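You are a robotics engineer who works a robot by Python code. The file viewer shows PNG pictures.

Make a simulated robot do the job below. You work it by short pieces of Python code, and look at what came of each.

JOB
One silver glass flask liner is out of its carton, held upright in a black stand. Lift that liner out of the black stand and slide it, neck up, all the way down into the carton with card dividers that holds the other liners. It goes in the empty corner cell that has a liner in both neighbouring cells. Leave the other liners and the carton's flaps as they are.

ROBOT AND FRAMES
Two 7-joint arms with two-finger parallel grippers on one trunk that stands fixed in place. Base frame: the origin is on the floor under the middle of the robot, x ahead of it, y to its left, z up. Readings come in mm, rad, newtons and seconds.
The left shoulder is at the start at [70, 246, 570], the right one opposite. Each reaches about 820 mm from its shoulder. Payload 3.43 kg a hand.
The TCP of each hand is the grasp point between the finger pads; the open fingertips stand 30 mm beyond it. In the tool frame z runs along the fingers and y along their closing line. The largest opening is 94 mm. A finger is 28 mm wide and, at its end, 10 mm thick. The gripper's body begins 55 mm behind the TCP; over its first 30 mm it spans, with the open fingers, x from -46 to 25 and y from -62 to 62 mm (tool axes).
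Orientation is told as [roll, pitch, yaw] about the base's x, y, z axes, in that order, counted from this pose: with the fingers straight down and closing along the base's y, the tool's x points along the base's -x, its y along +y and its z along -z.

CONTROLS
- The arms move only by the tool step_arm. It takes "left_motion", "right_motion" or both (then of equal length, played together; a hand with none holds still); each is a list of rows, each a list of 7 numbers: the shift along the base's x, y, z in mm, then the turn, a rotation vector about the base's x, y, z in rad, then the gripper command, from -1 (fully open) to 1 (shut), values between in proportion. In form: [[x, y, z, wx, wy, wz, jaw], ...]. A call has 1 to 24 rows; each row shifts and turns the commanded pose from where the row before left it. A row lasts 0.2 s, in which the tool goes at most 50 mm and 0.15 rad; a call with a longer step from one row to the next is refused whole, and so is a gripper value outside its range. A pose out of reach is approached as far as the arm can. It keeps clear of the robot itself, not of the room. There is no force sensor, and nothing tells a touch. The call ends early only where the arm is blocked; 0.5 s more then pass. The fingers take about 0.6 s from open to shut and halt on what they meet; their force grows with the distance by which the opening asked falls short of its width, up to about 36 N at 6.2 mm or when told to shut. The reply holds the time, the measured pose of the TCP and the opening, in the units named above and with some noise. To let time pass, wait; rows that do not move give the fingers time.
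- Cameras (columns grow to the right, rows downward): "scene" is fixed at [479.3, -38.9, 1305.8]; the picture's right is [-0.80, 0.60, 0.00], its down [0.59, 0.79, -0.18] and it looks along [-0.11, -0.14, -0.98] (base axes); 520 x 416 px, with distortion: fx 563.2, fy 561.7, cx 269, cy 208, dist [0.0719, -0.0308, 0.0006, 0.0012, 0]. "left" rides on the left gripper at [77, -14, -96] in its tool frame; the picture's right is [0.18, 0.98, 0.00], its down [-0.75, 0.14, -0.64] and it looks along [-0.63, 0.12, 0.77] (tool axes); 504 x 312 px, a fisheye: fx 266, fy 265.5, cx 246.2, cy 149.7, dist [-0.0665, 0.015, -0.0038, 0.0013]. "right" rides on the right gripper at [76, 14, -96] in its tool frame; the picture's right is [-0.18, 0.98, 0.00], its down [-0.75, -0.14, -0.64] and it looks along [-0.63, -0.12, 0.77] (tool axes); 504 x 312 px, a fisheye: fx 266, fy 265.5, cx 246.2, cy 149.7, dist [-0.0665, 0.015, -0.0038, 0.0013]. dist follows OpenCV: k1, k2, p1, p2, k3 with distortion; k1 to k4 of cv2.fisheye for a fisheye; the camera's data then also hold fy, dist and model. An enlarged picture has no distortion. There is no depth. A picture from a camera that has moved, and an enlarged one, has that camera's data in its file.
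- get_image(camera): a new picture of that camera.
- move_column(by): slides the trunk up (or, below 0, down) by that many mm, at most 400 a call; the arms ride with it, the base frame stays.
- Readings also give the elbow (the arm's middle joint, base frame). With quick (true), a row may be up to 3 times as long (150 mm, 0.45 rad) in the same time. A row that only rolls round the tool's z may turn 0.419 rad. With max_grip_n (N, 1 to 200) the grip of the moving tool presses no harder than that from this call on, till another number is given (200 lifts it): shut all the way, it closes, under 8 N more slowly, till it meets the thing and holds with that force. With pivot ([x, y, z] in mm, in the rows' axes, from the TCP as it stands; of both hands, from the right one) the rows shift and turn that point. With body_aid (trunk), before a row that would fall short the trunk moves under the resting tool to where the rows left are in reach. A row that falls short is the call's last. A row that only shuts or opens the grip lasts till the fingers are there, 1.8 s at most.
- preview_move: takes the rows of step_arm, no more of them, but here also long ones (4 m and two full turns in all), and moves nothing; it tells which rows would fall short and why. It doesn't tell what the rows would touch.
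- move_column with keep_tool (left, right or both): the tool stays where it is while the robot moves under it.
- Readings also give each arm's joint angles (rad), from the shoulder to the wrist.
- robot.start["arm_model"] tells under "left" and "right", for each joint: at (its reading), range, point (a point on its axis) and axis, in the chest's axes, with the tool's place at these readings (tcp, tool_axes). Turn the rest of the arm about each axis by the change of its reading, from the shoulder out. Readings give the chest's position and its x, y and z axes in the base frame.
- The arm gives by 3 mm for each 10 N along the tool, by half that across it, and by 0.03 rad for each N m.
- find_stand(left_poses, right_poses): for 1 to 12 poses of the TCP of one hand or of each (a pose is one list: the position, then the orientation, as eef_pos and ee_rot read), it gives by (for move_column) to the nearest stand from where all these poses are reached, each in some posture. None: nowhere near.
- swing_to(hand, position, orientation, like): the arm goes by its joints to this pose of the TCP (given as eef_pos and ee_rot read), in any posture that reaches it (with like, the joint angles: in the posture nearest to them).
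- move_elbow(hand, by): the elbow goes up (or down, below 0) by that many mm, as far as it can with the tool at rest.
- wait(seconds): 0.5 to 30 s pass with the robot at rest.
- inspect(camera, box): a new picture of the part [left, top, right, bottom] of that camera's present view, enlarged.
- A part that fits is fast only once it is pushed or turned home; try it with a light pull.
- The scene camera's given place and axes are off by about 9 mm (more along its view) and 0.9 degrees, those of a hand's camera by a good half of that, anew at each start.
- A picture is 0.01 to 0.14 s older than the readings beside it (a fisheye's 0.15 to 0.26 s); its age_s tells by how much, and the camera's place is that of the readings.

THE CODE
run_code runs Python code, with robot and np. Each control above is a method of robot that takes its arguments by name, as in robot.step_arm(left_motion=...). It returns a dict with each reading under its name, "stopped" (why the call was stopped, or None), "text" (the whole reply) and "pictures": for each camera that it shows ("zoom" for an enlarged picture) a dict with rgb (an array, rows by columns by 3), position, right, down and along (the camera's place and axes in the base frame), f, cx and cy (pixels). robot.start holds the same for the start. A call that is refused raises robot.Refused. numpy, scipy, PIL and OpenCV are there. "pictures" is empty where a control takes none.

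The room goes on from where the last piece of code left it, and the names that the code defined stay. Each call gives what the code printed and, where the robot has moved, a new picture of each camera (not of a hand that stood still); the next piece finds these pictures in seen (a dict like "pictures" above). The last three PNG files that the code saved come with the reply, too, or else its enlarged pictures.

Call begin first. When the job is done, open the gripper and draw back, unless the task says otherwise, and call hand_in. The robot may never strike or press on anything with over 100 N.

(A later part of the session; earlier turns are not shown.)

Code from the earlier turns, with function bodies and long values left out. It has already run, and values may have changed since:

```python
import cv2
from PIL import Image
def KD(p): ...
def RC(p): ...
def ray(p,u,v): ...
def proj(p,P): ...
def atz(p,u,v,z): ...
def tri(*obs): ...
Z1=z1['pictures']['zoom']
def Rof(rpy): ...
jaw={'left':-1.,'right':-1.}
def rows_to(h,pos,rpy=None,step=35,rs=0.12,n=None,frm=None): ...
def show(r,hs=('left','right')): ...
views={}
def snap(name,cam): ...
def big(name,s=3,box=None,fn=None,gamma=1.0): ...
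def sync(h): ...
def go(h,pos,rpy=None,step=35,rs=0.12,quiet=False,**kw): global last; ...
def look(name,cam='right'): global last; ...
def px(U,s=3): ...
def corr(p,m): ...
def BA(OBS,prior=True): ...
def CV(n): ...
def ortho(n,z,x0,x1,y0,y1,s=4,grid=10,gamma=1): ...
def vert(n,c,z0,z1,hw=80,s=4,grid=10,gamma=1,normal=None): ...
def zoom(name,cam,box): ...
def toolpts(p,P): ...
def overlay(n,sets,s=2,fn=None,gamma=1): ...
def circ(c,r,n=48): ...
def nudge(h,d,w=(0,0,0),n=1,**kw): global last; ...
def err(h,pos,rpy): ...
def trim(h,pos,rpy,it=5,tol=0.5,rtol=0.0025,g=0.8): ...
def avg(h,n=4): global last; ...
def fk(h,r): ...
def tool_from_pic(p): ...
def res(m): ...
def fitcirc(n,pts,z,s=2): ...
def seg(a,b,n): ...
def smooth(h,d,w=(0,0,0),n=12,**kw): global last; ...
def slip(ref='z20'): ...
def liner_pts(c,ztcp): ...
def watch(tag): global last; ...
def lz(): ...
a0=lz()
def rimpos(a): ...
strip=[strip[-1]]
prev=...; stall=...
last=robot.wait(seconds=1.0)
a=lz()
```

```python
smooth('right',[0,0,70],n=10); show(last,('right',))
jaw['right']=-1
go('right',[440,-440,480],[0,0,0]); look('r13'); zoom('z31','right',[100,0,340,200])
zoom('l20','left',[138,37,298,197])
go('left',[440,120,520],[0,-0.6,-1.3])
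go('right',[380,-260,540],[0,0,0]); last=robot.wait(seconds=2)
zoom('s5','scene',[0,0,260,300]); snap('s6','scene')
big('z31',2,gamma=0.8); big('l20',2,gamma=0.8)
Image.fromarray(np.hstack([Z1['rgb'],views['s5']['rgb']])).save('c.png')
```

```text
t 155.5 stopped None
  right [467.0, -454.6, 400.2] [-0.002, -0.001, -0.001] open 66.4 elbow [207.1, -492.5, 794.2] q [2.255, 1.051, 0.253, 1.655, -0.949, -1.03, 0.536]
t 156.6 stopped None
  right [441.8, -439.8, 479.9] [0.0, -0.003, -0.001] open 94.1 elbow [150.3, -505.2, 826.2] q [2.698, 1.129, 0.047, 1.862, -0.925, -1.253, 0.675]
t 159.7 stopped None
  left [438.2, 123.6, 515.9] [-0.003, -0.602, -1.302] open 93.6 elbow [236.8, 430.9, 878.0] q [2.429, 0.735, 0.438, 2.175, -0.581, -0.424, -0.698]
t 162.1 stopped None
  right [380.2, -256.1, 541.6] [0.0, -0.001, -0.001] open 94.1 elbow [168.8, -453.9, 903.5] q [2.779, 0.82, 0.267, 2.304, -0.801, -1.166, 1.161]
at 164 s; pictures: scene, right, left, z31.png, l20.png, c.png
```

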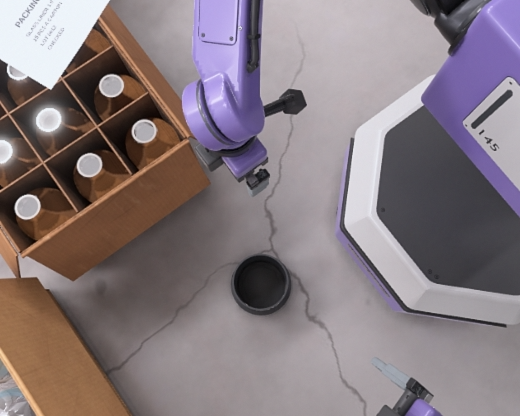

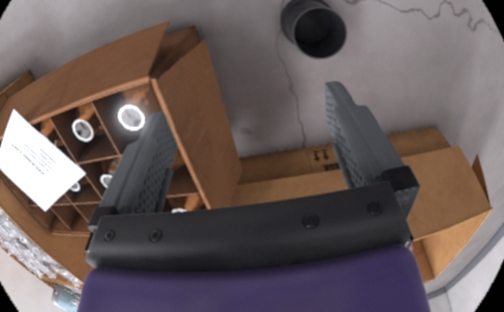

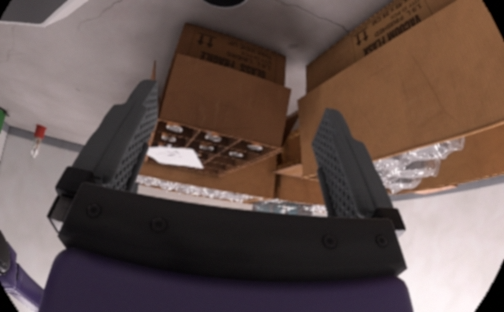

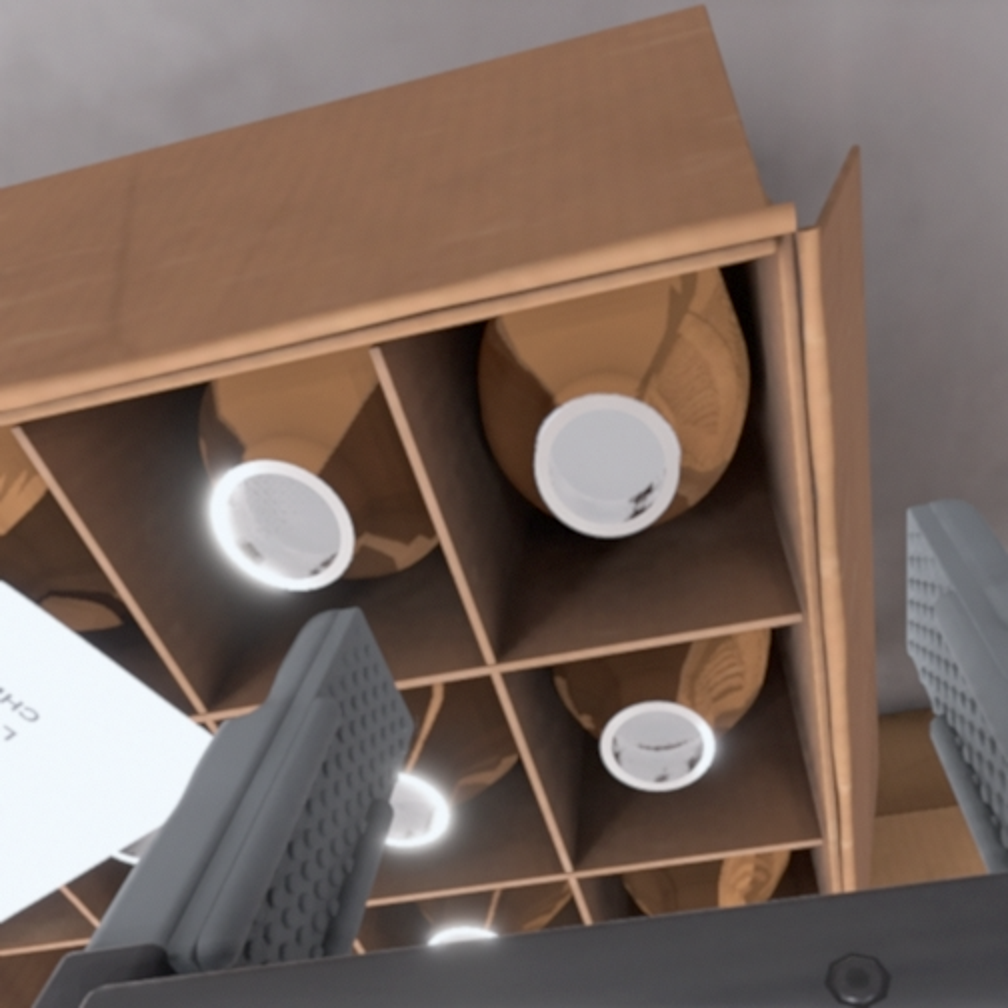

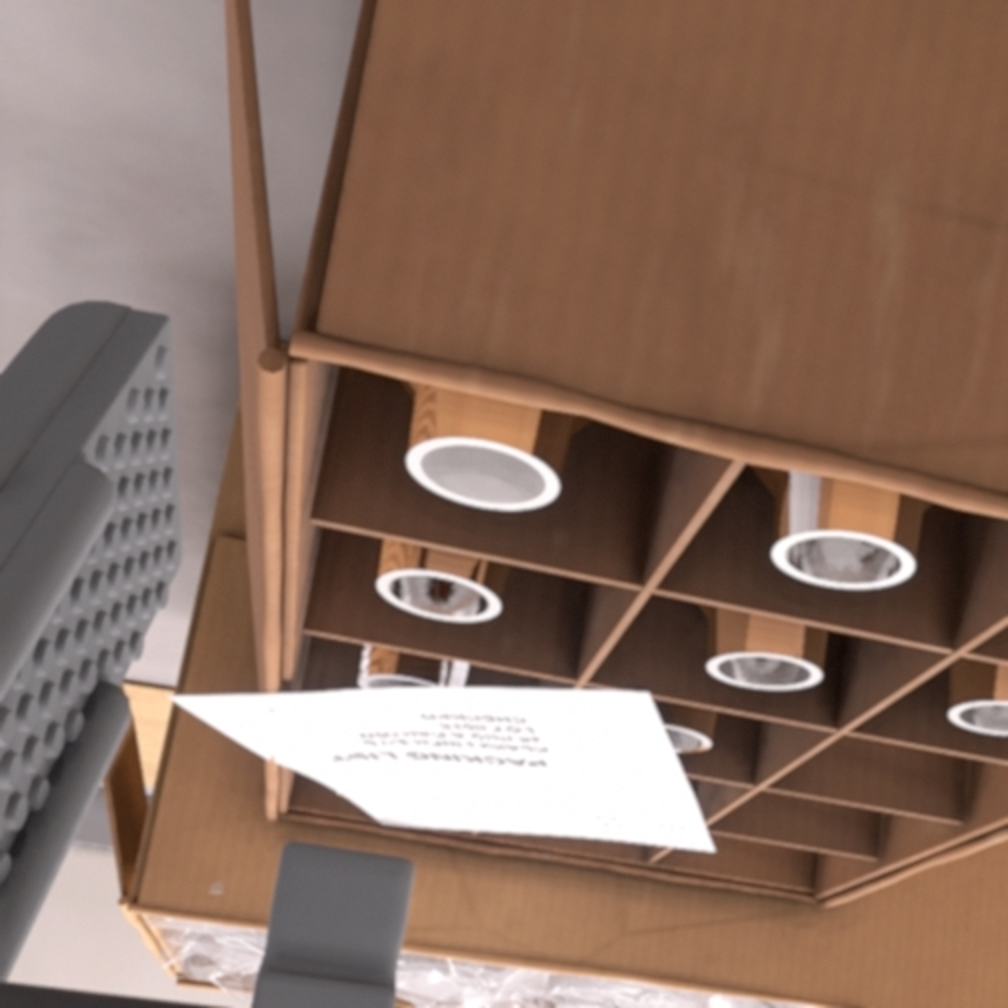

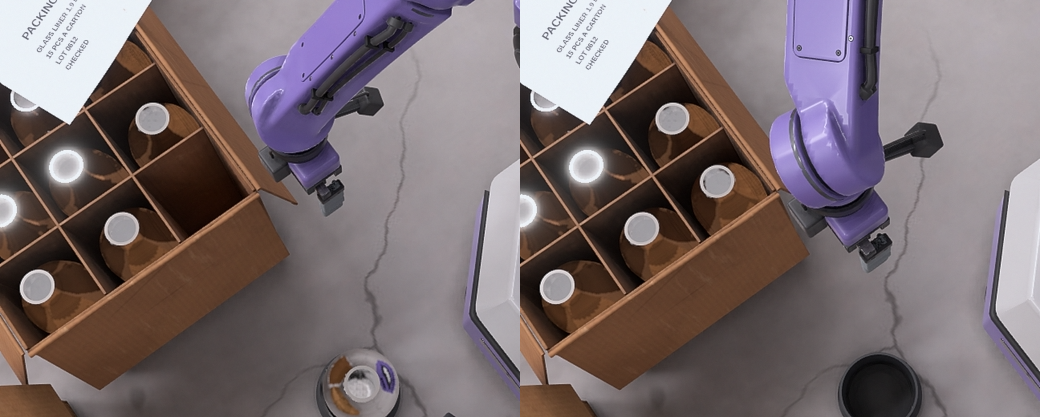

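```python
for n,a,b,c in[('new',(607,465),(197,182),(483,474)),('Na',(281,525),(152,118),(438,595)),('Nb',(657,745),(121,228),(843,561))]:
    print(n,tri((CV('z31'),*px(a,2)),(CV('s5'),*b),(CV('l20'),*px(c,2))))
show(last)
```

```text
new (array([ 459.627, -451.082,  327.138]), [1.4, 2.9, 1.7])
Na (array([ 457.6  , -558.358,  327.888]), [1.4, 1.9, 1.0])
Nb (array([ 573.741, -458.418,  326.164]), [1.9, 2.3, 1.7])
t 164.1 stopped None
  left [438.1, 123.9, 516.0] [-0.002, -0.604, -1.301] open 93.6 elbow [237.0, 432.5, 875.5] q [2.433, 0.737, 0.438, 2.176, -0.579, -0.428, -0.698]
  right [380.2, -256.2, 541.5] [-0.002, -0.001, -0.001] open 94.1 elbow [168.8, -453.9, 903.5] q [2.779, 0.822, 0.267, 2.304, -0.801, -1.166, 1.159]
at 164 s; pictures: none, as the robot has not moved
```

Request:
hand_in()

```text
Handed in.
```

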